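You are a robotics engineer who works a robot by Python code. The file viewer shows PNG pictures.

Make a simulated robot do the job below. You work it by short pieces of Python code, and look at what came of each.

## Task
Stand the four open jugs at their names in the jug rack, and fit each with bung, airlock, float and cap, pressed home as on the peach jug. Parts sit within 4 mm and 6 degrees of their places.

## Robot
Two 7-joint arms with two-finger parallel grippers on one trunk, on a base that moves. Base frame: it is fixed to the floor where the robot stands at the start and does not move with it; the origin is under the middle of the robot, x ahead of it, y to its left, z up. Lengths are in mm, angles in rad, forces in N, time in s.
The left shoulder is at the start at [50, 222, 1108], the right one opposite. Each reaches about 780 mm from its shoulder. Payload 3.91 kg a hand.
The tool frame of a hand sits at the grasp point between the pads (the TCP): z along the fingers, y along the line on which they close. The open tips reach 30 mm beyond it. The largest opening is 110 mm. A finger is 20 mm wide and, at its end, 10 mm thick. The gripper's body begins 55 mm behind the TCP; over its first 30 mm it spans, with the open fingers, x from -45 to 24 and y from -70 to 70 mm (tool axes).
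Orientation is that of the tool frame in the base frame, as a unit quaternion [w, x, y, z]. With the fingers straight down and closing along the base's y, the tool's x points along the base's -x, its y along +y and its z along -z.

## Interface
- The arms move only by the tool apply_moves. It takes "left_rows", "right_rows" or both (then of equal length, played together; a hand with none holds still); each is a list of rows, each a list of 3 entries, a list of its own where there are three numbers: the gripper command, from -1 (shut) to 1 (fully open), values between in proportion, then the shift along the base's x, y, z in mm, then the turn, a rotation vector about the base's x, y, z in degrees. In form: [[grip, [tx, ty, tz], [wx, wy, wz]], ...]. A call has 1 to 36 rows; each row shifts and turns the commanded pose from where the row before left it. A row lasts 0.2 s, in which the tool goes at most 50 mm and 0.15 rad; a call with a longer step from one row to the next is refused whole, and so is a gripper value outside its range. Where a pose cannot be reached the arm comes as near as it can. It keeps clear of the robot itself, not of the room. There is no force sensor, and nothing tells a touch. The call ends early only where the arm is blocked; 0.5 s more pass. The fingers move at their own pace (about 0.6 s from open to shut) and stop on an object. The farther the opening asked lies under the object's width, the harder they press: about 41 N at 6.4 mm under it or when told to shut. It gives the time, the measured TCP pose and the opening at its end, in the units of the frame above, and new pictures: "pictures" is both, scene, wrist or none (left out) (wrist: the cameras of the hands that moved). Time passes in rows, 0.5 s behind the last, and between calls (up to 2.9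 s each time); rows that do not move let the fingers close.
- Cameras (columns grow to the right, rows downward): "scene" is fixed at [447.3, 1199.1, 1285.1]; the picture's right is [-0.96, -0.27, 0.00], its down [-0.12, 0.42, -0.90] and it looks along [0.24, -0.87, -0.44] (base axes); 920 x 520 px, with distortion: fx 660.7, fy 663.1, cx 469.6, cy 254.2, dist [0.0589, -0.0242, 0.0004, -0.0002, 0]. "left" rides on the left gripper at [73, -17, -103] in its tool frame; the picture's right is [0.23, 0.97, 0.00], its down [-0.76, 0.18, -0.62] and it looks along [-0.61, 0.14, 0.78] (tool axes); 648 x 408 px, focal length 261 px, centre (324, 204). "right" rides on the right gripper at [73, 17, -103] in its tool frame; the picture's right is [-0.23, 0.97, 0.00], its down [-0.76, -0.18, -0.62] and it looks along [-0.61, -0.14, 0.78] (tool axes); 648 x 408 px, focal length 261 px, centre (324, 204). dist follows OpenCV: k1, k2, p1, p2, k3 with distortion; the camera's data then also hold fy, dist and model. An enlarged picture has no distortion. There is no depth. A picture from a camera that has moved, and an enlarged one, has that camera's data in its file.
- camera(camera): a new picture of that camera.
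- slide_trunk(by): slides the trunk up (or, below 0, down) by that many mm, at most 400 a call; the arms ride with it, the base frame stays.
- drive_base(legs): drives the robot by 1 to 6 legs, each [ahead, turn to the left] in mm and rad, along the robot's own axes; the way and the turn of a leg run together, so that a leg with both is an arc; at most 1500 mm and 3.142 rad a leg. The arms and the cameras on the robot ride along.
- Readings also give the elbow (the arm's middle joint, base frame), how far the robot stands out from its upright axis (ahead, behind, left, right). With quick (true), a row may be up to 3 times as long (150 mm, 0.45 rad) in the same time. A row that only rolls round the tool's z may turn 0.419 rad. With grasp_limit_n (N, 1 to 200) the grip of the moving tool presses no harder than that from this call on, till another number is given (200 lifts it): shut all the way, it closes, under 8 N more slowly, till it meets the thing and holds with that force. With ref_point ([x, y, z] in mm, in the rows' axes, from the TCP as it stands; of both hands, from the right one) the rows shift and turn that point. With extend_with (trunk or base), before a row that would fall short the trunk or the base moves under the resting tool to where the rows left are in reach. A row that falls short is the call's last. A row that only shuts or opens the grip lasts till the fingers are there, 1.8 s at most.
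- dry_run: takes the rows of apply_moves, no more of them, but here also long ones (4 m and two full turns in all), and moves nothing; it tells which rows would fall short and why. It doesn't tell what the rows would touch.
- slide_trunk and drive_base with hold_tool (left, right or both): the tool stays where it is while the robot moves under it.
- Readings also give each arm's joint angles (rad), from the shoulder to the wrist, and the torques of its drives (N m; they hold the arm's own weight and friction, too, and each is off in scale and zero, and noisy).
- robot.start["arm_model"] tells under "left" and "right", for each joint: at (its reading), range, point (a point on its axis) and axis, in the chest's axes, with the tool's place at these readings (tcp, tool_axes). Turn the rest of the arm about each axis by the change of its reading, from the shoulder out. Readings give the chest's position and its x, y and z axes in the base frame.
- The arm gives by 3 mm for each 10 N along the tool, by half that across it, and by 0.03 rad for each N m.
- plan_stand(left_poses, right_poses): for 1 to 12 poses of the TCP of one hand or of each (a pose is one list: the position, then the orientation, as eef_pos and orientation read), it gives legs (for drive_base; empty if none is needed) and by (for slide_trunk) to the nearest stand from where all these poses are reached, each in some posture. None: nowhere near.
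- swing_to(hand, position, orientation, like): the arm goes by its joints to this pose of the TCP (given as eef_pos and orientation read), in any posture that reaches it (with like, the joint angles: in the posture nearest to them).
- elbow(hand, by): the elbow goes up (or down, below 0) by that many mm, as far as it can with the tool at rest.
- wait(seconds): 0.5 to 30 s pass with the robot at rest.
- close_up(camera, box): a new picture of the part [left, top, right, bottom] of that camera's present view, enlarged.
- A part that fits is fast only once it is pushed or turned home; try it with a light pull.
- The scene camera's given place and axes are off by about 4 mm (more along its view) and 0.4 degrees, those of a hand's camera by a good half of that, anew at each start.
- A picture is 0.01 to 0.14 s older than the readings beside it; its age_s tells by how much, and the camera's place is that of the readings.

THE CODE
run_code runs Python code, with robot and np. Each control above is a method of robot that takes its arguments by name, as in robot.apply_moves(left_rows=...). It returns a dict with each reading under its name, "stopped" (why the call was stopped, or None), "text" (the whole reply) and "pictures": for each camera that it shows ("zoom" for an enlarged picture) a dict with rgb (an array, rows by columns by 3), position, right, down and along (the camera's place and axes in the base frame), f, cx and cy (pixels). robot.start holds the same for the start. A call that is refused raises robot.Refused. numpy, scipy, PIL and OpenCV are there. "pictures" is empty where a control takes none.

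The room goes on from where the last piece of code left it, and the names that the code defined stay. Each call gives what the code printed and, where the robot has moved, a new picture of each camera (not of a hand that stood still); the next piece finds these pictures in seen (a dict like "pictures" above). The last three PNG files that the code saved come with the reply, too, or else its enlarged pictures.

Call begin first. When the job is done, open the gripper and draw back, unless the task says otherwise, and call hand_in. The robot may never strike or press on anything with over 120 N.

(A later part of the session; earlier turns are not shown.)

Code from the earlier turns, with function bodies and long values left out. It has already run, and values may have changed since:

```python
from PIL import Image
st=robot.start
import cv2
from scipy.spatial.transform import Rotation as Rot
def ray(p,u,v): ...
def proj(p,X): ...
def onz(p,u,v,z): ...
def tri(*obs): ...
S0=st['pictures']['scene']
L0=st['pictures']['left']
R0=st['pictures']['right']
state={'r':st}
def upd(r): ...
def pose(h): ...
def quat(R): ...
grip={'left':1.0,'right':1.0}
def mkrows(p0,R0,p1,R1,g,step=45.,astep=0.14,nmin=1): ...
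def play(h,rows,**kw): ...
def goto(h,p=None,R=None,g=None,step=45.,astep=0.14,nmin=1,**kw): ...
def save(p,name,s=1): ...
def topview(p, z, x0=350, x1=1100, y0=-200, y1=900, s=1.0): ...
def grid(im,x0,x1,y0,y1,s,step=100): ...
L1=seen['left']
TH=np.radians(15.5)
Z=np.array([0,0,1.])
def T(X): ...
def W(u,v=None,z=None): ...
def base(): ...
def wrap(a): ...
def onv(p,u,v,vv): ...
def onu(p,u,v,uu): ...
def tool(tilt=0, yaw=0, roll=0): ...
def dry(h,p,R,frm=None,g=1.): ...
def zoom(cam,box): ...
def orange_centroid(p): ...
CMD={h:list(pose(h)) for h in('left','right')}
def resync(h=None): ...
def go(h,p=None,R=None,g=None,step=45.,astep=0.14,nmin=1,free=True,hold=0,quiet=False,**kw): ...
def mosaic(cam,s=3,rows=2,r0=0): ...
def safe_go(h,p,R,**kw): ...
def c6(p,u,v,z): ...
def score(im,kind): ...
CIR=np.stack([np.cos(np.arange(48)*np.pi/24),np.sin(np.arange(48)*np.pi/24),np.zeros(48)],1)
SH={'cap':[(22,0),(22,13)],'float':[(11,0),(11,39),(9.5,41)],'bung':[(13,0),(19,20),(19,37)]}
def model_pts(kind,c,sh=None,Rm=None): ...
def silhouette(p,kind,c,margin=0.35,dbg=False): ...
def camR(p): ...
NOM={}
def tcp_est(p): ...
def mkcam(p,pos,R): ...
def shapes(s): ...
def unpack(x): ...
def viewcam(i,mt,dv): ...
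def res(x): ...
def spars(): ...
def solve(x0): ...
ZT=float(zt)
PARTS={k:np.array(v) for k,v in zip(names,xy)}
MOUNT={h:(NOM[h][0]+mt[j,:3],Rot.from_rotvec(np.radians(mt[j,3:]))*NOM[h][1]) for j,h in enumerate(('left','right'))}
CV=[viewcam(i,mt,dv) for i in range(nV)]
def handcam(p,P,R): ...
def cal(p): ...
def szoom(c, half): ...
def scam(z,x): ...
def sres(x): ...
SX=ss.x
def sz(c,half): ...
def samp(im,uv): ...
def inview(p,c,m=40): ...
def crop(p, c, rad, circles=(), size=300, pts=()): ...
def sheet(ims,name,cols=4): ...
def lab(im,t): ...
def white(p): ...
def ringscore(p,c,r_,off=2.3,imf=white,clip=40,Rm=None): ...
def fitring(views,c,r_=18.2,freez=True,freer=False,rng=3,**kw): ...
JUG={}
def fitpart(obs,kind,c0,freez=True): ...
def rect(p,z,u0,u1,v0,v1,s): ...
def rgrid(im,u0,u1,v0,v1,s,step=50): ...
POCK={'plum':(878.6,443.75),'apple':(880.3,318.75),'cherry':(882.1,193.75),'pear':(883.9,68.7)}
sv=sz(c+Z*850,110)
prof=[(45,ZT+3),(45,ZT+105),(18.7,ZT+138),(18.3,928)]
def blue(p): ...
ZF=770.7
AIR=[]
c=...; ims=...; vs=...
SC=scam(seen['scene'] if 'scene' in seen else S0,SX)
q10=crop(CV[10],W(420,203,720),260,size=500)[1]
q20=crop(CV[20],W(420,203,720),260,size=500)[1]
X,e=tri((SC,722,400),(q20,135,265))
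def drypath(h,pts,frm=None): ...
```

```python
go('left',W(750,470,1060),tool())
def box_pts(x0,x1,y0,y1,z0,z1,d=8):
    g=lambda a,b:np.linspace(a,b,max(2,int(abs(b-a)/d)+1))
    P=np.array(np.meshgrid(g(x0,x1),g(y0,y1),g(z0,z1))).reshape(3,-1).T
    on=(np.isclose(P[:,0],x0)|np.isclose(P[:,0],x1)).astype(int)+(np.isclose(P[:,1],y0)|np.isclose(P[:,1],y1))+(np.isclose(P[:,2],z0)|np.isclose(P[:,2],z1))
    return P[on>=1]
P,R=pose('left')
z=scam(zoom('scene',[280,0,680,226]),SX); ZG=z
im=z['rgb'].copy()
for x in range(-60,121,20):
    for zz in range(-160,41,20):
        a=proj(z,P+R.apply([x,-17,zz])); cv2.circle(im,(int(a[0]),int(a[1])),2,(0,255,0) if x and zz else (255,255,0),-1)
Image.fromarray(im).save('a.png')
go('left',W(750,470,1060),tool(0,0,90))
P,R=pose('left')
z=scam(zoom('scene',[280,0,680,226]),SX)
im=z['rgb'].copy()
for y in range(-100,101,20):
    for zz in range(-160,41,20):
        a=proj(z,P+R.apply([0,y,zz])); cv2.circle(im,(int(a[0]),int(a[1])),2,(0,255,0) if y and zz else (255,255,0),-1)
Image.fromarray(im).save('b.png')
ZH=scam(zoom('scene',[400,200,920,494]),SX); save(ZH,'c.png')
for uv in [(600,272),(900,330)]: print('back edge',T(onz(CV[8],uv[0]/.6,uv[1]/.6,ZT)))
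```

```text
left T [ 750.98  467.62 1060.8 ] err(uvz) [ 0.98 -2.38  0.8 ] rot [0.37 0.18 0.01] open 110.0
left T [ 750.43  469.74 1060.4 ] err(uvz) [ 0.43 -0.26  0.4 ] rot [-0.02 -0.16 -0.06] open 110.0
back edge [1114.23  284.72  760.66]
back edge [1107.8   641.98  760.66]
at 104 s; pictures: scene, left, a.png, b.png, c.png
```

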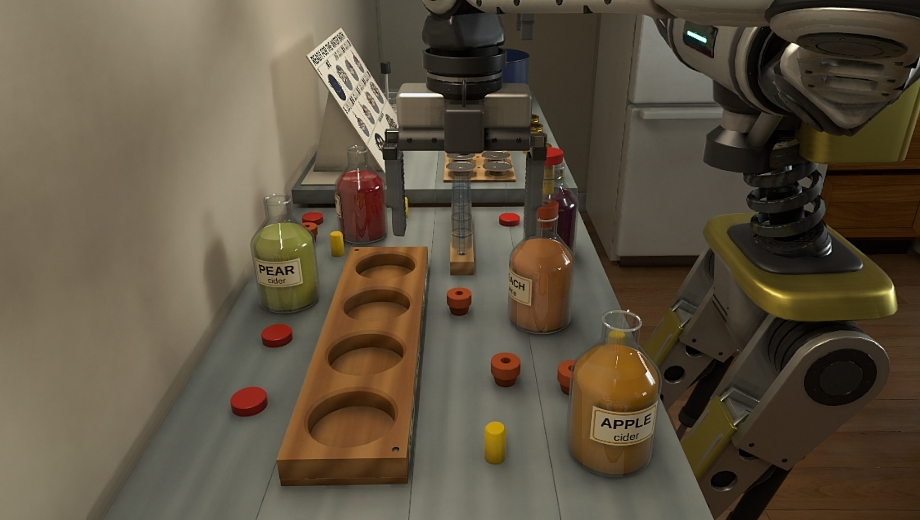

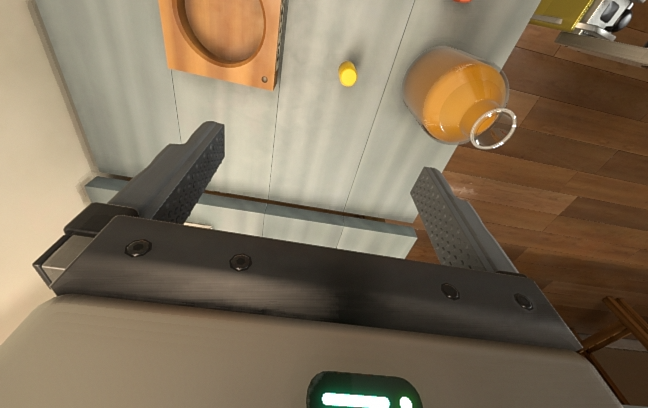

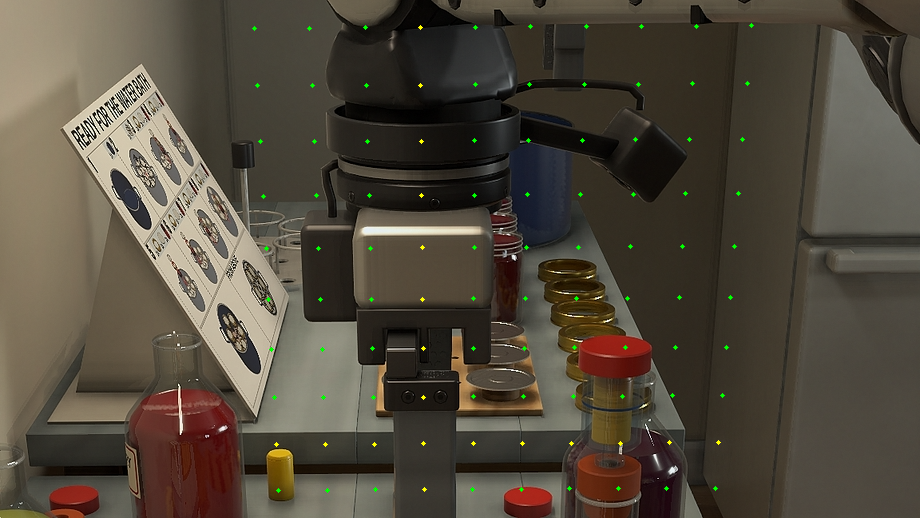

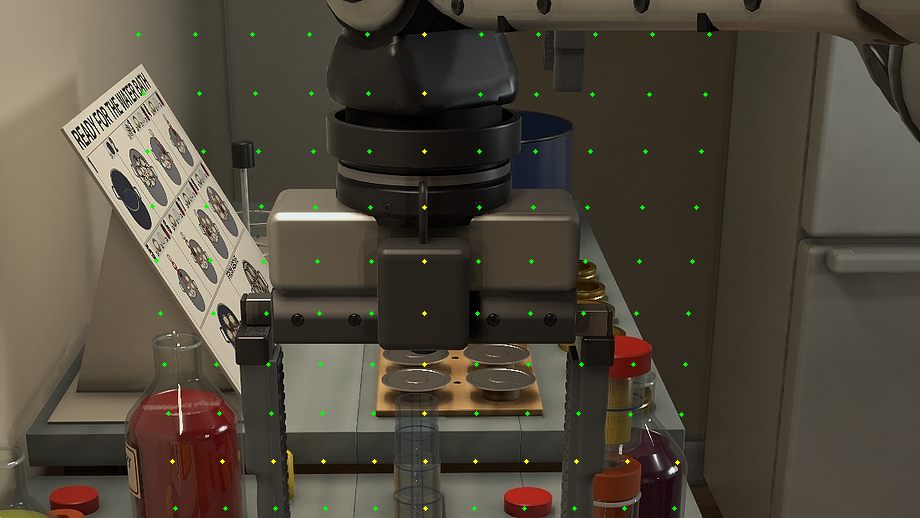

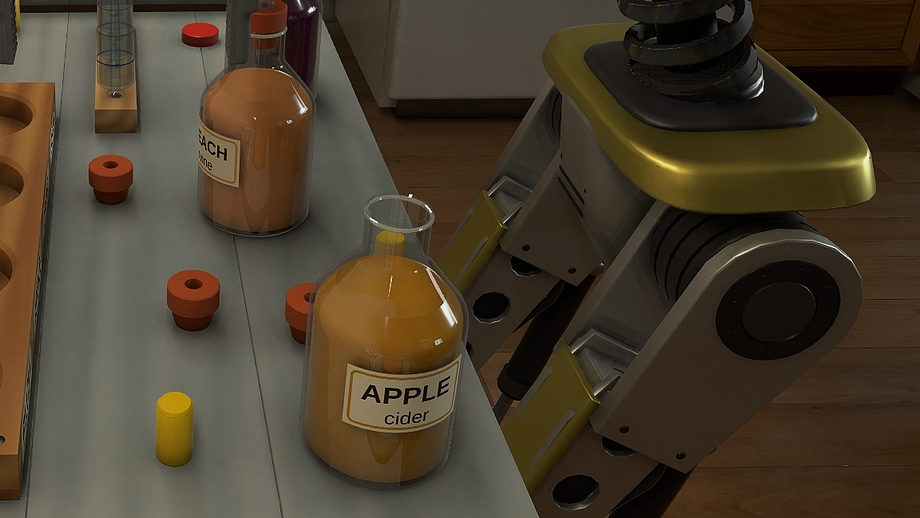

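```python
def sympair(p,a,b,vc):
    o,d1=ray(p,*a);_,d2=ray(p,*b); o=T(o);d1=T(d1);d2=T(d2)
    # same z, v symmetric
    k=(2*vc-2*o[1])/(d1[1]/d1[2]+d2[1]/d2[2]); return o+d1/d1[2]*k,o+d2/d2[2]*k
vb=T([*base()[:2],0]); print(vb)
print(sympair(ZH,(494,205),(580,374),vb[1])); print(sympair(ZH,(548,48),(675,168),vb[1]))
def hand_pts(h,opening=110):
    sg=-1 if h=='left' else 1; o=opening/2
    L=[box_pts(-10,10,o,o+10,5,30,5),box_pts(-10,10,-o-10,-o,5,30,5),box_pts(-11,11,o,o+15,-38,5,6),box_pts(-11,11,-o-15,-o,-38,5,6),
       box_pts(-14,14,o-2,o+18,-62,-36),box_pts(-14,14,-o-18,-o+2,-62,-36),box_pts(-26,26,-60,60,-100,-52),box_pts(-47,-25,-20,20,-100,-54),
       box_pts(64,104,sg*17-25,sg*17+25,-134,-94),box_pts(36,70,sg*12-12,sg*12+12,-142,-110)]
    for zz in range(-230,-99,10): L.append(CIR[::2]*40+Z*zz)
    return np.vstack(L)
JPROF=([0,105,138,169],[46,46,19.5,19.8])
OBJ={}  # name -> (u,v,z0,heights,radii)
for k,c in JUG.items(): OBJ[k]=(*T(c)[:2],ZT,*JPROF)
OBJ['peach']=(642.4,181,ZT,[0,105,138,260],[46,46,20,21])
for k,v in PARTS.items(): OBJ[k]=(*v,ZT,[0,SH[k[:-1]][-1][1]],[{'cap':21,'float':11.3,'bung':19}[k[:-1]]]*2)
for i,v in enumerate((22,-53,-128,-203)): OBJ[f'air{i+1}']=(760,v,ZT,[0,102],[18.5,18.5])
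BOX={'rack':(808,950,0,513,ZT,796),'stand':(740,781,-228,48,ZT,786),'wall':(1110,1300,-2000,2000,0,2500),'rtable':(505,1110,-1500,-278,0,802),'ltable':(490,1110,715,1800,0,802),'poster':(880,1110,-700,-330,0,1080),'table':(508,1110,-270,710,715,ZT)}
def clear(Pw,skip=(),rad=0):
    Pt=T(Pw); out={}
    for k,(u,v,z0,hs,rs) in OBJ.items():
        if k in skip: continue
        rr=np.hypot(Pt[:,0]-u,Pt[:,1]-v); zs=np.linspace(hs[0],hs[-1],max(3,int(hs[-1]/4))); rp=np.interp(zs,hs,rs)
        d=np.hypot(np.maximum(rr[:,None]-rp,0),Pt[:,2:3]-z0-zs); out[k]=d.min()-rad
    for k,b in BOX.items():
        if k in skip: continue
        lo=np.array(b[::2]);hi=np.array(b[1::2]); out[k]=np.linalg.norm(np.maximum(0,np.maximum(lo-Pt,Pt-hi)),axis=1).min()-rad
    return out
def top(d,n=3): return ', '.join(f'{k} {v:.0f}' for k,v in sorted(d.items(),key=lambda kv:kv[1])[:n])
def hclear(h,P,R,opening=110,skip=(),n=3): return top(clear(R.apply(hand_pts(h,opening))+P,skip),n)
def aclear(h,P=None,R=None,E=None):
    r=state['r']; 
    if P is None: P,R=pose(h)
    if E is None: E=np.array(r[h+'_elbow'])
    ch=np.array(r['chest position']); ax=np.array(r['chest axes']); S_=ch+50*ax[0]+(222 if h=='left' else -222)*ax[1]
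    Wr=P+R.apply([0,0,-190]); t=np.linspace(0,1,20)[:,None]
    a=clear(S_+(E-S_)*t,rad=70); b=clear(E+(Wr-E)*t,rad=50)
    return {k:min(a[k],b[k]) for k in a}
for k,tl,rl,h in [('cap1',20,0,'left'),('cap2',20,0,'left'),('cap2',25,0,'left'),('cap3',25,0,'right'),('bung4',20,0,'right'),('bung3',0,0,'left'),('bung3',0,180,'left'),('bung3',0,45,'right'),('bung3',0,90,'right'),('float2',0,0,'left'),('bung1',0,0,'left'),('bung2',0,0,'left')]:
    R=tool(tl,0,rl); P=W(*PARTS[k],ZT+(6 if k[0]=='c' else 20))-R.apply([0,0,28])
    print(k,tl,rl,hclear(h,P,R,70,(k,'table'),4))
```

```text
[361.51 205.67   0.  ]
(array([402.84,  82.78, 706.36]), array([407.  , 328.56, 706.36]))
(array([383.09,  99.4 , 874.5 ]), array([362.1 , 311.94, 874.5 ]))
cap1 20 0 rack 39, cap2 77, wall 79, pear 154
cap2 20 0 pear 9, rack 41, wall 74, cap1 77
cap2 25 0 pear 11, rack 35, cap1 77, wall 80
cap3 25 0 cherry 0, bung4 27, rtable 34, wall 39
bung4 20 0 cherry 0, cap3 31, float3 33, wall 45
bung3 0 0 peach 1, rack 36, air1 58, stand 63
bung3 0 180 peach 27, rack 36, air1 58, stand 63
bung3 0 45 rack 7, peach 13, air1 61, stand 70
bung3 0 90 rack 1, peach 14, air1 42, air2 97
float2 0 0 peach 35, bung1 41, apple 68, bung2 113
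bung1 0 0 apple 2, float2 47, bung2 57, peach 64
bung2 0 0 peach 52, bung1 57, apple 59, float1 76
at 104 s; pictures: none, as the robot has not moved
```

```python
HELD={'left':None,'right':None}  # (name, pts in tool frame)
def opening(h): return state['r'][h+'_opening']
def pathclear(h,p0,R0,p1,R1,skip=(),op=None,hskip=()):
    pts=hand_pts(h,op if op is not None else opening(h)); w=(R1*R0.inv()).as_rotvec(); n=int(max(2,np.linalg.norm(p1-p0)/20,np.linalg.norm(w)/.15))+1
    sk=tuple(skip)+((HELD[h][0],) if HELD[h] else ()); out={}
    for t in np.linspace(0,1,n):
        P=p0+(p1-p0)*t;R=Rot.from_rotvec(w*t)*R0
        d=clear(R.apply(pts)+P,sk)
        if HELD[h]:
            for k,v in clear(R.apply(HELD[h][1])+P,sk+tuple(hskip)).items(): d['held-'+k]=v
        o='left' if h=='right' else 'right'; d['otherhand']=np.linalg.norm(P+R.apply([0,0,-90])-pose(o)[0]-pose(o)[1].apply([0,0,-90]))-200
        for k,v in d.items(): out[k]=min(out.get(k,1e9),v)
    return out
class Halt(Exception): pass
def mv(h,p=None,R=None,g=None,skip=(),hskip=(),minc=8,quiet=False,**kw):
    p0,R0=CMD[h]; p=p0 if p is None else np.array(p,float); R=R0 if R is None else R
    op=max(opening(h),55*(g+1)) if g is not None else None
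    d=pathclear(h,p0,R0,p,R,skip,op,hskip)
    if min(d.values())<minc: raise Halt('clearance: '+top(d))
    if np.linalg.norm(p-p0)>15 or (R*R0.inv()).magnitude()>.1:
        t=dry(h,p,R,frm=CMD[h],g=grip[h] if g is None else g)
        if 'every row is in reach' not in t: raise Halt(t)
    r=go(h,p,R,g,quiet=True,**kw); p2,R2=pose(h)
    if not quiet: print(h,T(p2).round(1),'err',T(p2-p).round(1),'rot',T(np.degrees((R2*R.inv()).as_rotvec())).round(1),'open',opening(h),'| path:',top(d,2),'| arm:',top(aclear(h),1))
    if state['bad']: raise Halt('short/stopped')
    return r
def head(): return np.degrees(wrap(base()[2]-TH))
def rb(x,y,z):
    b=base(); c,s_=np.cos(b[2]),np.sin(b[2]); return np.array([b[0]+c*x-s_*y,b[1]+s_*x+c*y,z])
def chestz(): return state['r']['chest position'][2]
def park(h,dz=-35):
    z=chestz()+dz; p,R=CMD[h]
    if p[2]<z-5: mv(h,[p[0],p[1],min(z,max(p[2],1085))])
    mv(h,rb(340,290 if h=='left' else -290,z),tool(0,head()))
def turn_to(deg,ahead=0):
    legs=([[float(ahead),0]] if ahead else [])+[[0,float(np.radians(deg-head()))]]
    r=upd(robot.drive_base(legs=legs)); resync(); print('base',T([*base()[:2],0])[:2],head(),r['stopped'])
def trunk_to(z):
    r=upd(robot.slide_trunk(by=float(z-chestz()))); resync(); print('chest',chestz(),r['stopped'])
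park('left'); park('right')
turn_to(20,ahead=12)
print(drypath('right',[(W(1028,120,1000),tool()),(W(1028,120,933),tool()),(W(1028,120,1000),tool()),(W(884,69,1000),tool()),(W(884,69,943),tool())]))
```

```text
left [ 751.1  469.7 1084.4] err [ 1.  -0.3 -0.6] rot [-0.  -0.1  0. ] open 110.0 | path: apple 124, float1 229 | arm: apple 217
left [ 703.2  494.8 1131.9] err [0.4 0.6 0.3] rot [-0.1  0.2  0. ] open 110.0 | path: apple 145, peach 245 | arm: apple 216
right [ 699.2  -85.1 1131.8] err [-1.   0.7  0.4] rot [-0.3  0.  -0.1] open 110.2 | path: plum 184, peach 203 | arm: plum 220
base [369.59 204.88] 17.158594322456914 stopped in leg 2: the robot was blocked (the scanner: something stands in the base's way); the commanded pose is now the measured one
every row is in reach
at 114 s; pictures: scene, right, left
```

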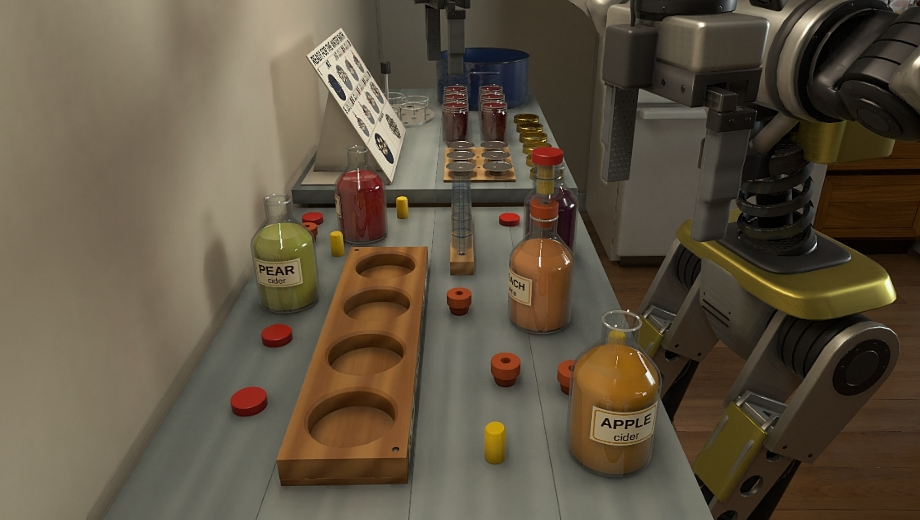

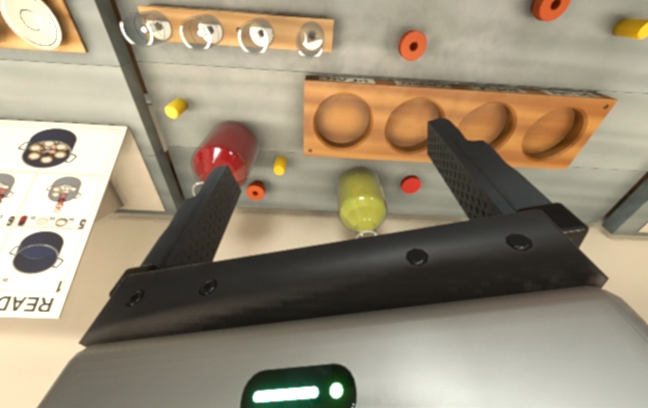

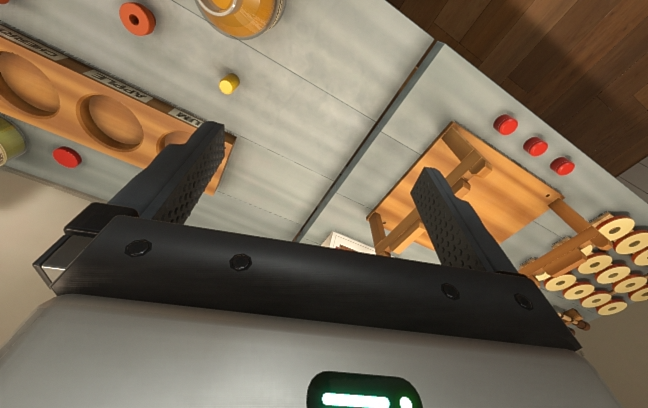

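```python
def hz(h,c,half=None,rad=45):
    # calibrated zoom of hand camera about 3D point c
    P,R=pose(h); t,Rm=MOUNT[h]; q=mkcam({'f':261.3,'cx':324,'cy':204},P+R.apply(t),R*Rm)
    u,v=proj(q,c)
    if half is None: half=max(34,261.3*rad/((c-q['position'])@q['along']))
    half=min(half,204); a=648/408
    u=np.clip(u,half*a,648-half*a); v=np.clip(v,half,408-half)
    z=zoom(h,[u-half*a,v-half,u+half*a,v+half]); z['cam']=h; z['tcp']=pose(h); z['cmd']=tuple(CMD[h])
    return cal(z)
mv('right',W(850,40,1060),tool(0,0))
mv('right',W(1010,120,1010),tool(0,0),g=0.3)
z=hz('right',JUG['pear']); c,r_,sc=fitring([z],JUG['pear'],18.25,freez=False); print(T(c),sc)
sheet([crop(z,c,40,[(c,r_)],400)[0],crop(z,c,40,[],400)[0]],'a.png',2)
print(state['r']['right_joint angles'],state['r']['right_joint torques'])
```

```text
right [ 851.7   38.3 1060.8] err [ 1.7 -1.7  0.8] rot [-0.1  0.4 -0.2] open 110.2 | path: peach 146, cherry 157 | arm: peach 184
right [1010.2  120.3 1011.7] err [0.2 0.3 1.7] rot [0.  0.1 0. ] open 71.8 | path: wall 53, pear 62 | arm: wall 49
[1029.26  120.7   928.  ] 39.90028381347656
[1.861, 0.517, -2.061, 0.958, -1.164, 1.449, -2.487] [16.23, -1.59, 4.64, -1.76, -0.11, -0.07, -0.14]
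at 117 s; pictures: scene, right, a.png
```

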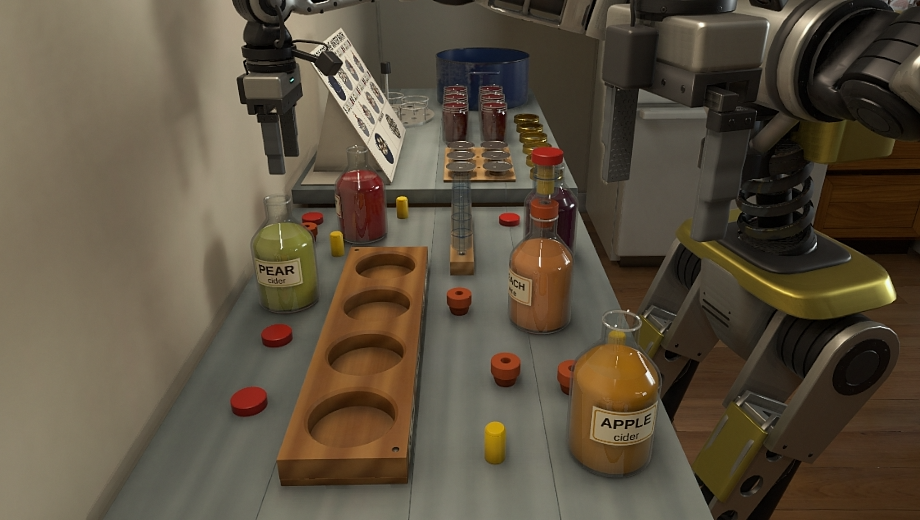

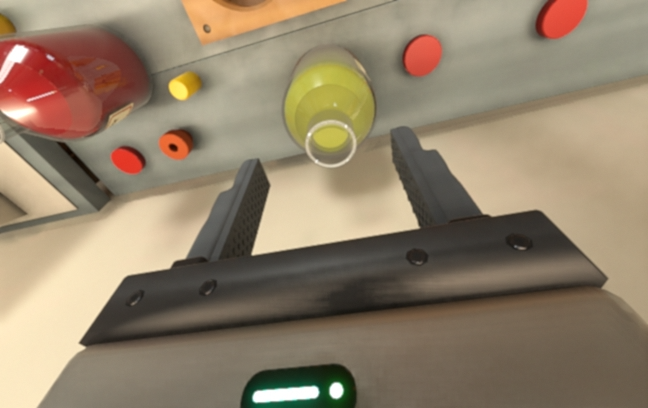

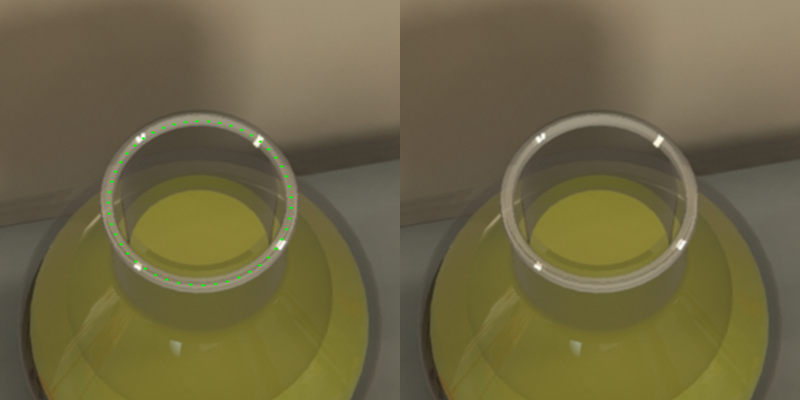

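```python
AM=st['arm_model']
def jac(h,r=None):
    r=r or state['r']; m=AM[h]; q=np.array(r[h+'_joint angles'])-np.array(m['at']); Rc=np.eye(3); tc=np.zeros(3); ax=[];pt=[]
    for i in range(7):
        a=Rc@np.array(m['axis'][i]); p=Rc@np.array(m['point'][i])+tc; ax.append(a);pt.append(p)
        Ri=Rot.from_rotvec(a/np.linalg.norm(a)*q[i]).as_matrix(); Rc=Ri@Rc; tc=Ri@(tc-p)+p
    tcp=Rc@np.array(m['tcp'])+tc; Cx=np.array(r['chest axes']).T
    return Cx@np.array([np.cross(a,tcp-p) for a,p in zip(ax,pt)]).T/1000
def tq(h): return np.array(state['r'][h+'_joint torques'])
def force(h,t0):
    # force of the world on the hand (u,v,z), from the change of torques
    return T(-np.linalg.lstsq(jac(h).T,tq(h)-t0,rcond=None)[0])
def setgrip(h,g,lim=None,hold=3):
    grip[h]=g; kw={} if lim is None else {'grasp_limit_n':lim}
    r=upd(robot.apply_moves(**{h+'_rows':[[float(g),[0,0,0],[0,0,0]]]*(1+hold)},**kw))
    print(h,'grip',round(g,2),'open',opening(h),'dev',T(pose(h)[0]-CMD[h][0]).round(1),r['stopped'] or ''); return r
def gw(w): return w/55.-1
def jugpts(): return np.vstack([CIR[::2]*np.interp(z_,*JPROF)+Z*z_ for z_ in (0,25,50,75,105,138,169)])
def attach(h,name,Pw):
    P,R=pose(h); HELD[h]=(name,R.inv().apply(Pw-P))
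h='right'; uv=np.array([1028.7,120.5])
mv(h,W(*uv,985),skip=('pear',))
mv(h,W(*uv,934),skip=('pear',),step=20)
t0=tq(h); setgrip(h,-1,lim=60)
attach(h,'pear',jugpts()+W(*uv,ZT))
mv(h,W(*uv,954),hskip=('table',),step=7,free=False); print(force(h,t0))
z=sz(W(*uv,860),75); save(z,'a.png')
```

```text
right [1027.8  119.6  985.9] err [-0.9 -0.9  0.9] rot [ 0.1 -0.   0. ] open 71.8 | path: wall 34, rack 173 | arm: wall 32
right [1030.3  119.5  934.7] err [ 1.6 -1.   0.7] rot [ 0.1 -0.1 -0.1] open 71.8 | path: wall 34, rack 128 | arm: wall 30
right grip -1 open 39.0 dev [ 2.3 -0.4  0.5] 
right [1031.2  118.7  953.7] err [ 2.5 -1.8 -0.3] rot [ 0.2  0.2 -0.1] open 39.0 | path: held-rack 30, wall 34 | arm: wall 28
[-1.38 -1.27 -8.9 ]
at 120 s; pictures: scene, right, a.png
```

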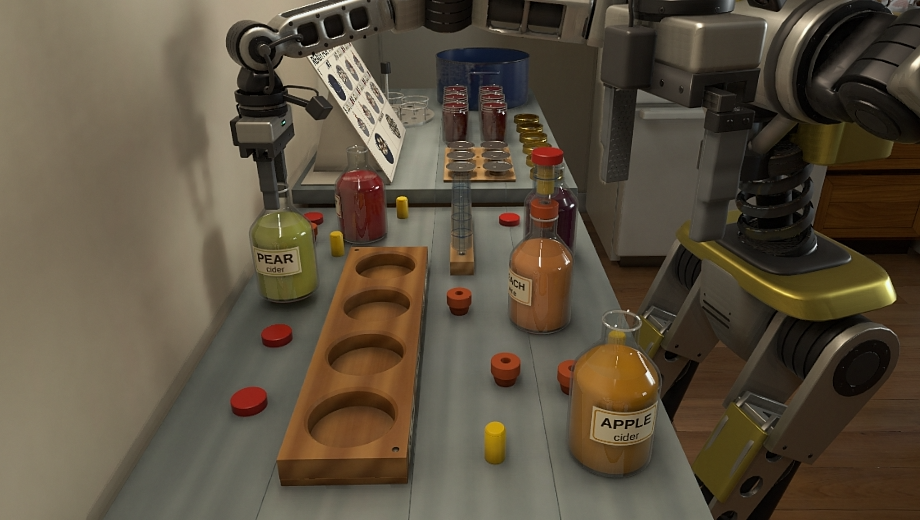

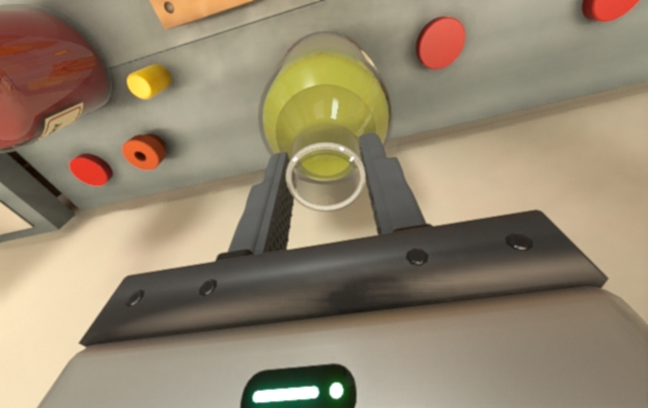

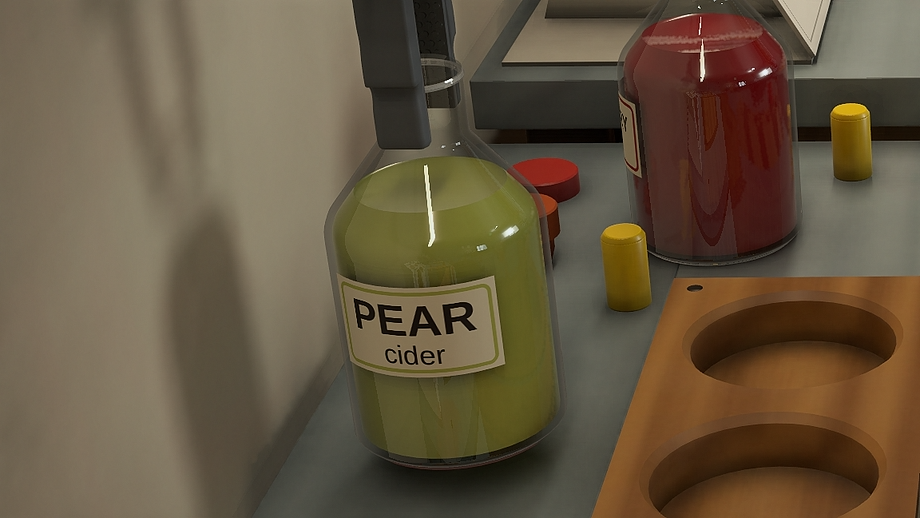

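```python
mv(h,W(*uv,995),hskip=('table',),step=15,free=False)
pk=np.array(POCK['pear'])
mv(h,W(*pk,995),step=18,free=False,hold=2)
def jugcheck(h,name):
    P,R=pose(h); z=hz(h,P-Z*6,rad=30); c,r_,sc=fitring([z],P-Z*6,18.25,freez=True); 
    ct=z['R'].inv().apply(c-z['P']); print('mouth in tool',ct,'world',T(c),sc)
    foot=c-Z*167.3; pk=W(*POCK[name],796)
    cir=[(c,18.25),(foot+Z*3,46),(foot+Z*105,46),(pk,51.7)]
    sv=sz(foot+Z*60,95); z2=hz(h,foot,rad=110)
    sheet([crop(sv,foot+Z*70,120,cir,700)[0],crop(z2,foot,110,cir,700)[0]],'a.png',2); return c
c=jugcheck(h,'pear')
```

```text
right [1029.8  118.5  994.9] err [ 1.1 -2.  -0.1] rot [ 0.2 -0.1 -0.2] open 39.0 | path: held-rack 30, wall 34 | arm: wall 31
right [886.1  69.4 994. ] err [ 2.2  0.7 -1. ] rot [ 0.2 -0.1 -0.2] open 39.0 | path: held-rack 25, wall 34 | arm: wall 174
mouth in tool [ 1.44 -0.22  6.3 ] world [882.97  68.97 988.21] 39.23244094848633
at 124 s; pictures: scene, right, a.png
```

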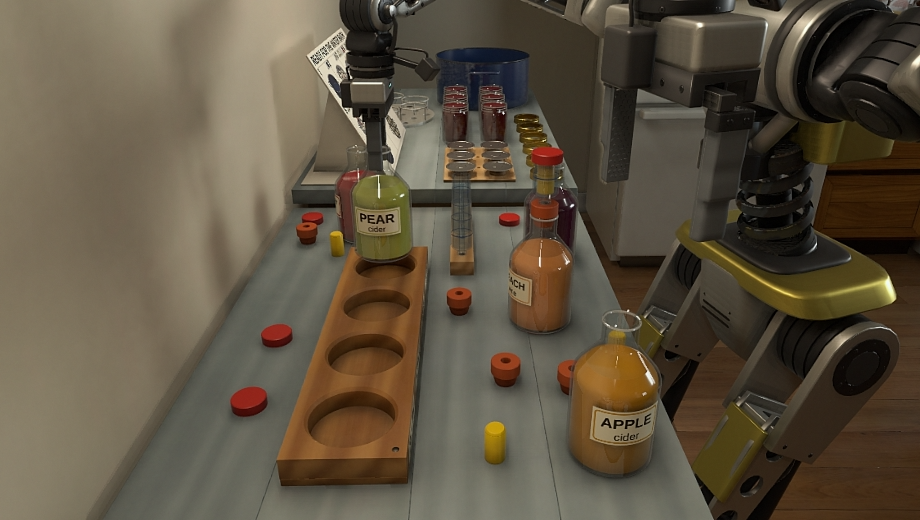

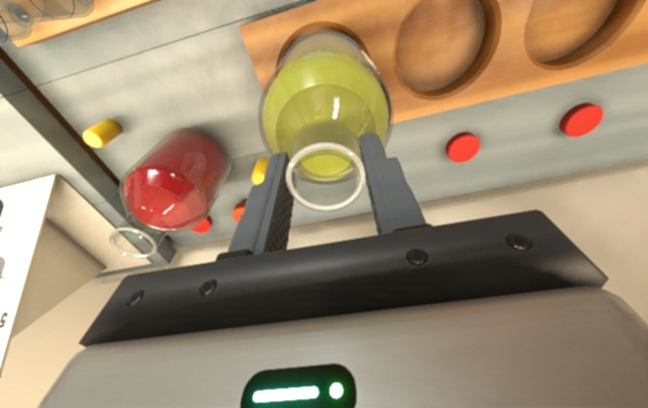

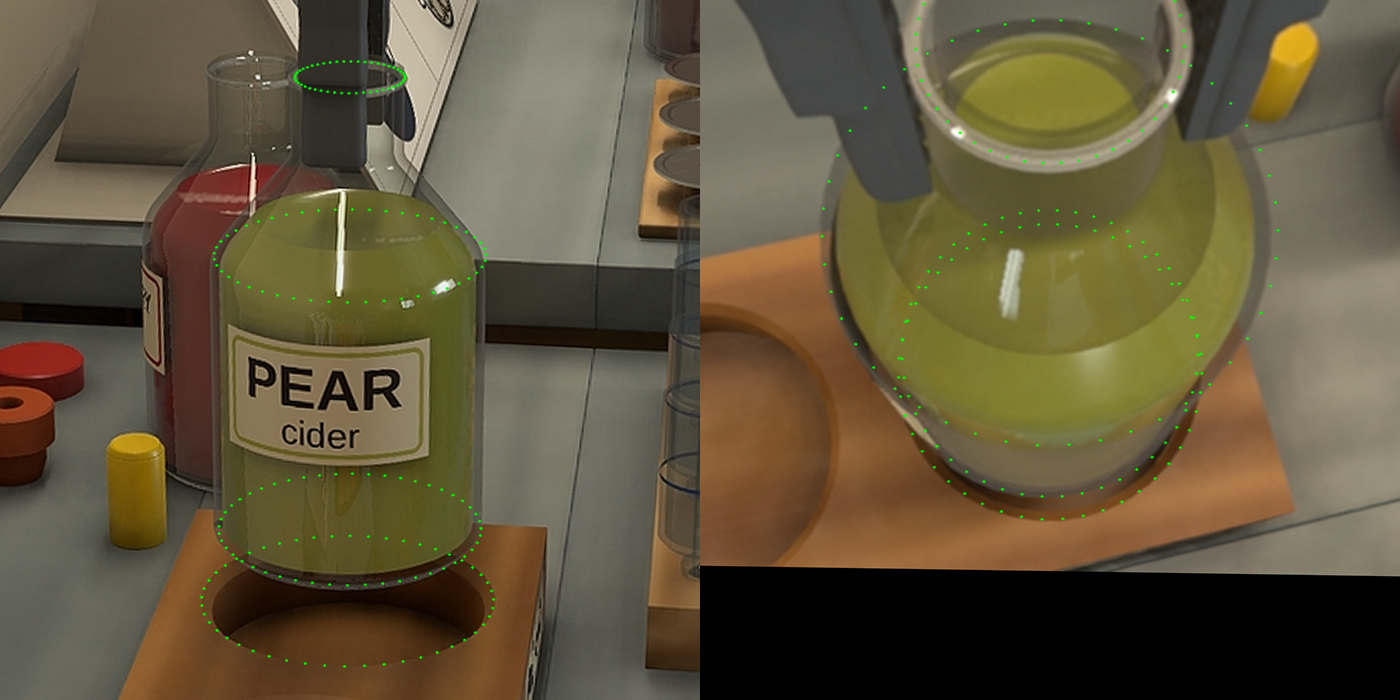

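```python
def lower_jug(h,name,zgrasp=934,off=(0,0)):
    pk=np.array(POCK[name])+off; t1=tq(h); zt=zgrasp+ZF-ZT
    for z_ in (zt+31,zt+18,zt+5,zt+1,zt-1.5):
        mv(h,W(*pk,z_),hskip=('rack','table'),step=6,free=False,quiet=True); f=force(h,t1); e=T(pose(h)[0])-[*pk,z_]
        print(round(z_,1),'F',f.round(1),'dev',e.round(1))
        if f[2]>7 and z_>zt+3: raise Halt('early contact')
def release(h,w,name,uvz,lift,prof=None):
    setgrip(h,gw(w),hold=3); HELD[h]=None
    OBJ[name]=(*uvz,*(prof or OBJ[name][3:]))
    mv(h,CMD[h][0]+Z*lift,skip=(name,'table','rack'),step=20)
lower_jug(h,'pear',off=(0.4,0))
release(h,66,'pear',(*POCK['pear'],ZF),70)
z=hz(h,W(*POCK['pear'],938)); c,r_,sc=fitring([z,sz(W(*POCK['pear'],938),45)],W(*POCK['pear'],938),18.25); print(T(c),sc)
save(sz(W(*POCK['pear'],850),80),'a.png')
```

```text
975.0 F [ 2.4  3.7 -2.6] dev [ 0.5 -0.2 -2.1]
962.0 F [ 1.8  2.3 -1.5] dev [ 0.2  0.4 -0. ]
949.0 F [ 3.4  3.5 -2.7] dev [-0.5  1.5  0.1]
945.0 F [ 3.6  4.9 -2.7] dev [-0.5  0.4 -0.5]
942.5 F [2.3 3.2 3.8] dev [-0.1  0.7  1.9]
right grip 0.2 open 65.6 dev [-0.9  2.4  0.7] 
right [ 883.5   70.7 1012.3] err [-0.8  2.  -0.2] rot [-0.1 -0.1  0. ] open 65.6 | path: air1 108, air2 130 | arm: wall 177
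[883.74  70.29 936.96] 33.081138610839844
at 131 s; pictures: scene, right, a.png
```

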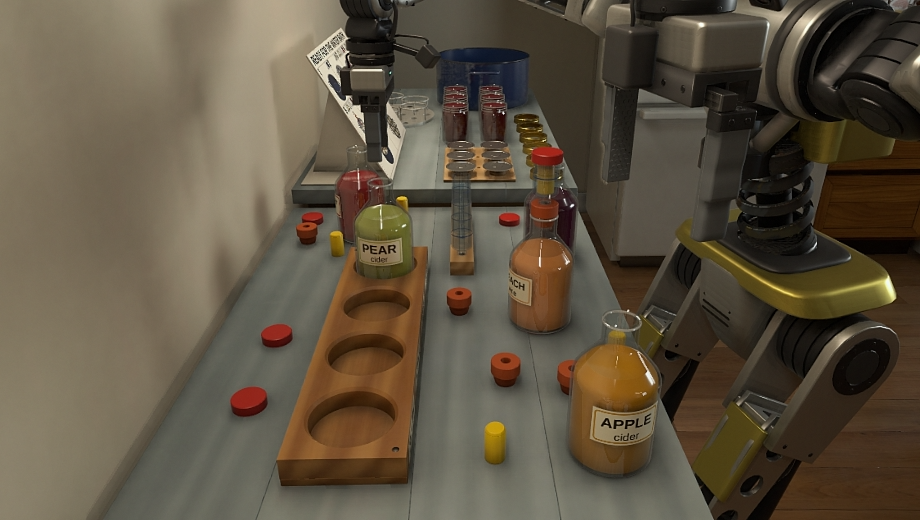

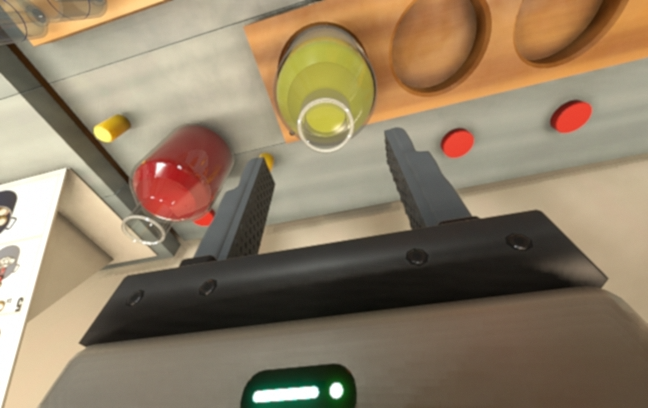

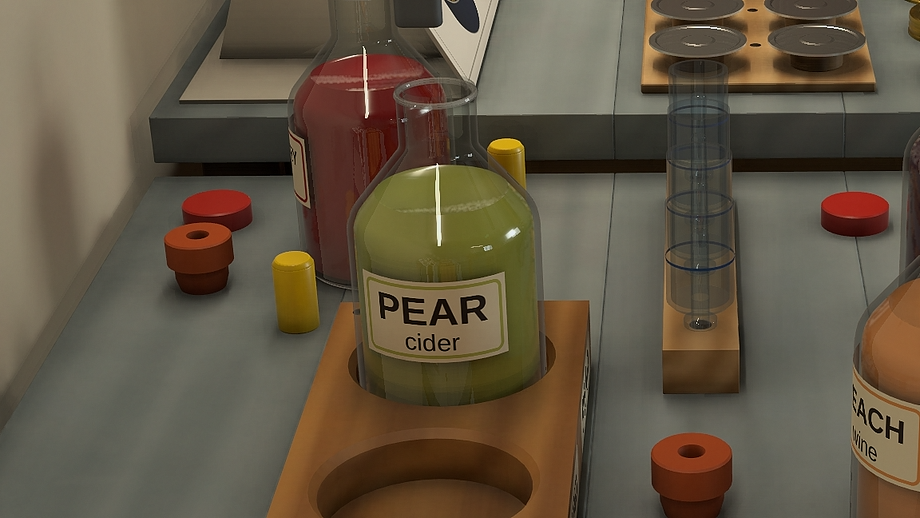

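```python
ZF=770.2
park('right')
turn_to(-13)
trunk_to(1070)
for k,tl in (('cap1',0),('cap2',0),('cap2',10),('cap2',15)):
    R=tool(tl); P=W(*PARTS[k],ZT+4)-R.apply([0,0,29])
    print(k,tl,drypath('left',[(P+Z*90,R),(P,R)]))
print(aclear('left')['peach'],top(aclear('right')))
```

```text
right [ 883.9   71.8 1084.1] err [-0.1  2.5 -0.9] rot [-0.  -0.1  0. ] open 65.6 | path: pear 45, air1 153 | arm: wall 176
right [ 781.4   29.4 1125.1] err [ 1.3  1.3 -1.9] rot [ 0.  -0.1 -0. ] open 65.6 | path: pear 116, peach 161 | arm: peach 183
base [373.38 207.67] -13.150873039963631 None
chest 1073.4 None
cap1 0 every row is in reach
cap2 0 every row is in reach
cap2 10 every row is in reach
cap2 15 every row is in reach
202.12319713162333 plum 188, peach 252, table 271
at 137 s; pictures: scene, right, left
```

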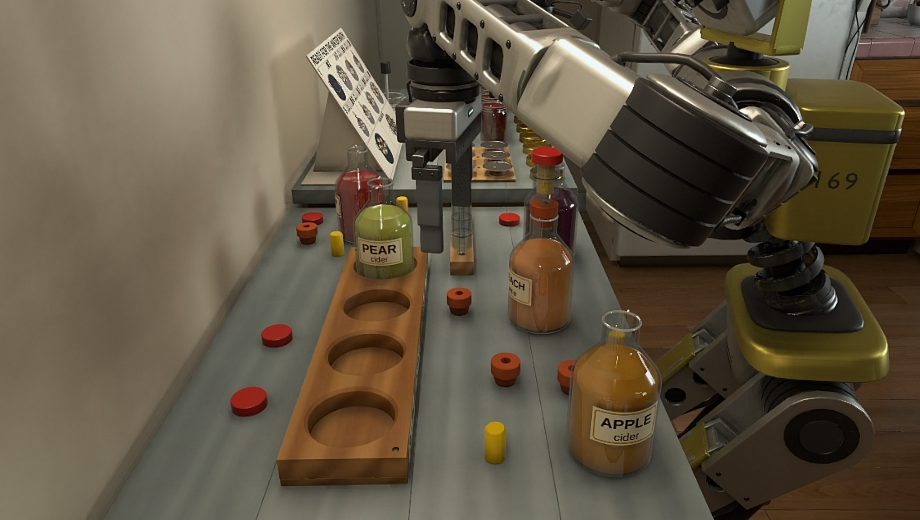

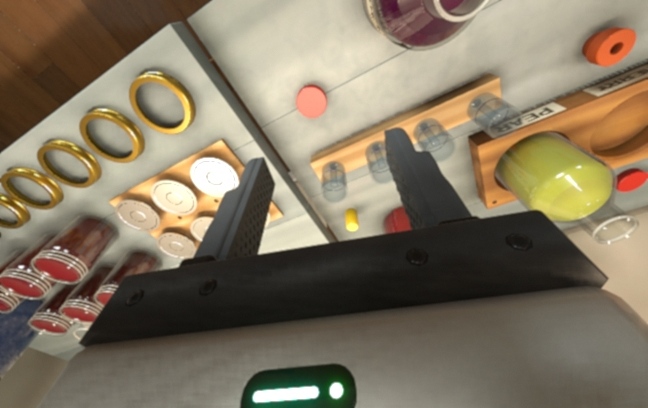

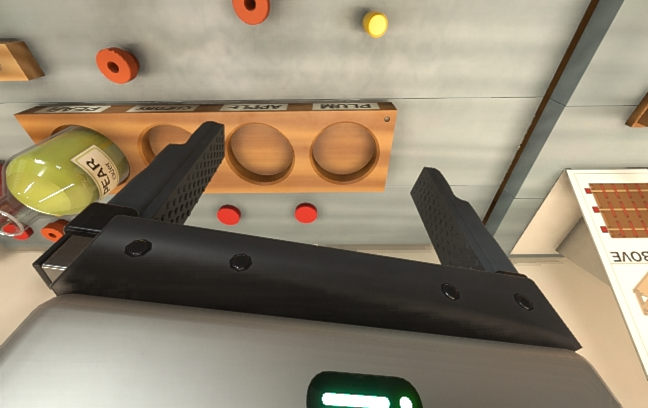

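```python
GZ={'cap':32.5,'bung':48.5,'float':57.5}; GW={'cap':64,'bung':60,'float':48}; GF={'cap':35,'bung':40,'float':15}
def locate(h,k,z0=None,c=None,freez=False):
    kind=k[:-1]; c=W(*OBJ[k][:2],ZT if z0 is None else z0) if c is None else c
    z=hz(h,c+Z*SH[kind][-1][1]/2,rad=42); s_=silhouette(z,kind,c,0.5)
    if s_ is None: save(z,'a.png'); raise Halt('no outline for '+k)
    c2,e=fitpart([(z,s_[0])],kind,c,freez=freez)
    return c2,e[0],z
def hover(h,k,R,up=55,via=None):
    kind=k[:-1]; tl=R.apply([0,0,1]); c=W(*OBJ[k][:2],ZT)
    P=c+Z*(GZ[kind]-30)-R.apply([0,0,30])
    if via is not None: mv(h,[P[0],P[1],via],R,g=gw(GW[kind]))
    mv(h,P+Z*up,R,g=gw(GW[kind]),skip=(k,),hold=1)
    c2,e,z=locate(h,k); print(k,'seen',T(c2).round(1),'moved',T(c2-c).round(1),'rms',round(e,1))
    state['rel']=(c2,CMD[h][0]-z['P']); return c2,z
def descend(h,k,dz=0,ox=0):
    kind=k[:-1]; c2,off=state['rel']; R=CMD[h][1]
    P=c2+Z*(GZ[kind]-30+dz)-R.apply([ox,0,30])+off
    mv(h,P+Z*22,skip=(k,'table'),free=False,quiet=True,step=20)
    mv(h,P,skip=(k,'table'),free=False,step=8)
def grab(h,k,lift=45):
    kind=k[:-1]; setgrip(h,-1,lim=GF[kind],hold=5)
    attach(h,k,model_pts(kind,state['rel'][0])[::3])
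    mv(h,CMD[h][0]+Z*lift,skip=('table',),hskip=('table',),step=15,free=False)
h='left'
mv(h,W(900,400,960),tool())
c2,z=hover(h,'cap1',tool()); save(z,'a.png')
descend(h,'cap1')
save(sz(c2+Z*20,45),'b.png')
```

```text
left [898.5 401.3 955.9] err [-1.5  1.3 -4.1] rot [-0.  -0.1 -0.1] open 110.0 | path: rack 134, wall 163 | arm: apple 98
left [1017.1  379.7  850.2] err [ 2.  -0.4  2. ] rot [-0.1 -0.1  0. ] open 64.0 | path: wall 48, rack 54 | arm: wall 43
cap1 seen [1015.9  380.   760.7] moved [ 0.8 -0.1  0. ] rms 1.0
left [1016.2  382.5  792.1] err [1.4 2.7 1.1] rot [-0.1  0.  -0.1] open 64.0 | path: wall 48, rack 54 | arm: wall 44
at 142 s; pictures: scene, left, a.png, b.png
```

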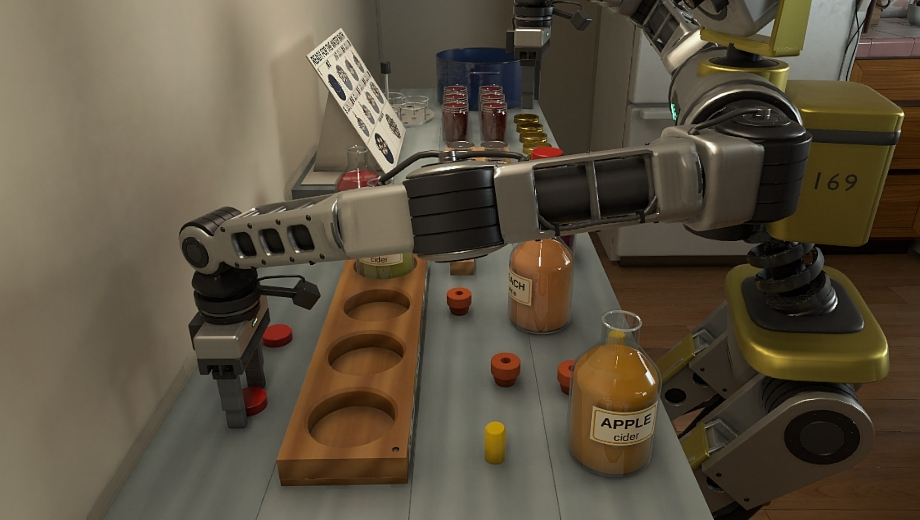

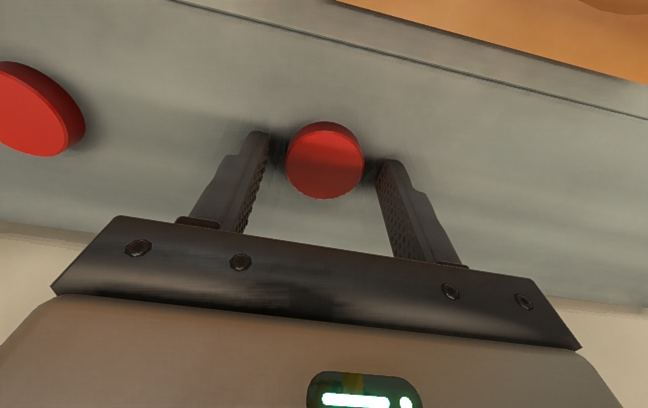

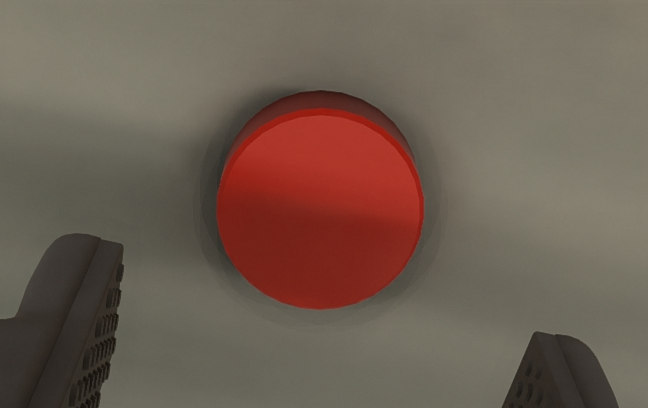

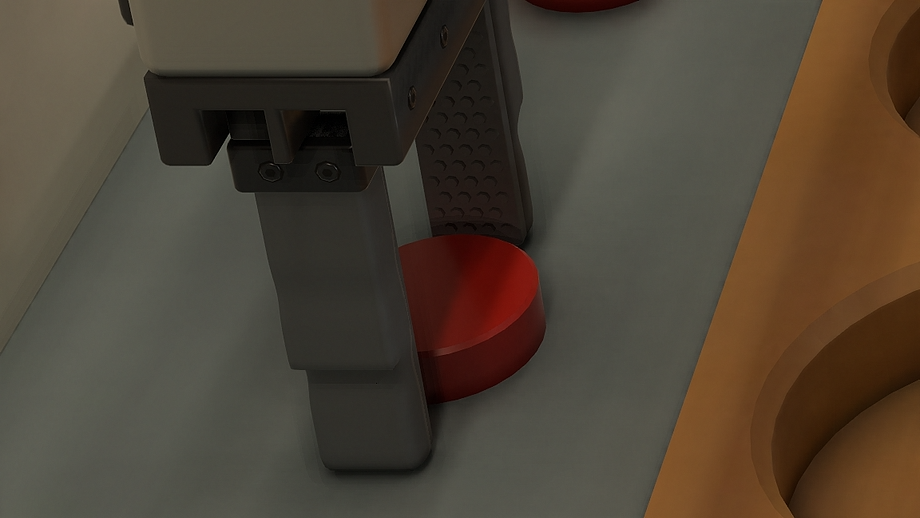

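```python
def inhand(h,k,show=None):
    kind=k[:-1]; P,R=pose(h); c=P+R.apply([0,0,30])-Z*(GZ[kind]-30)
    c2,e,z=locate(h,k,c=c,freez=True); ct=z['R'].inv().apply(c2-z['P']); print(k,'bottom centre in tool',ct.round(2),'rms',round(e,1))
    if show: 
        im=z['rgb'].copy()
        for a in proj(z,model_pts(kind,c2)): cv2.circle(im,(int(a[0]),int(a[1])),1,(0,255,0),-1)
        Image.fromarray(im).save(show)
    return ct
inhand(h,'cap1')
grab(h,'cap1',lift=70)
ct=inhand(h,'cap1','a.png')
save(sz(pose(h)[0]-Z*20,45),'b.png')
```

```text
cap1 bottom centre in tool [ 2.21 -1.2  29.63] rms 0.6
left grip -1 open 40.8 dev [1.5 2.6 1.2] 
left [1016.6  382.3  861.3] err [1.9 2.6 0.3] rot [-0.1  0.  -0.1] open 40.8 | path: held-rack 44, wall 48 | arm: wall 43
cap1 bottom centre in tool [ 2.53  0.06 29.16] rms 1.5
at 146 s; pictures: scene, left, a.png, b.png
```

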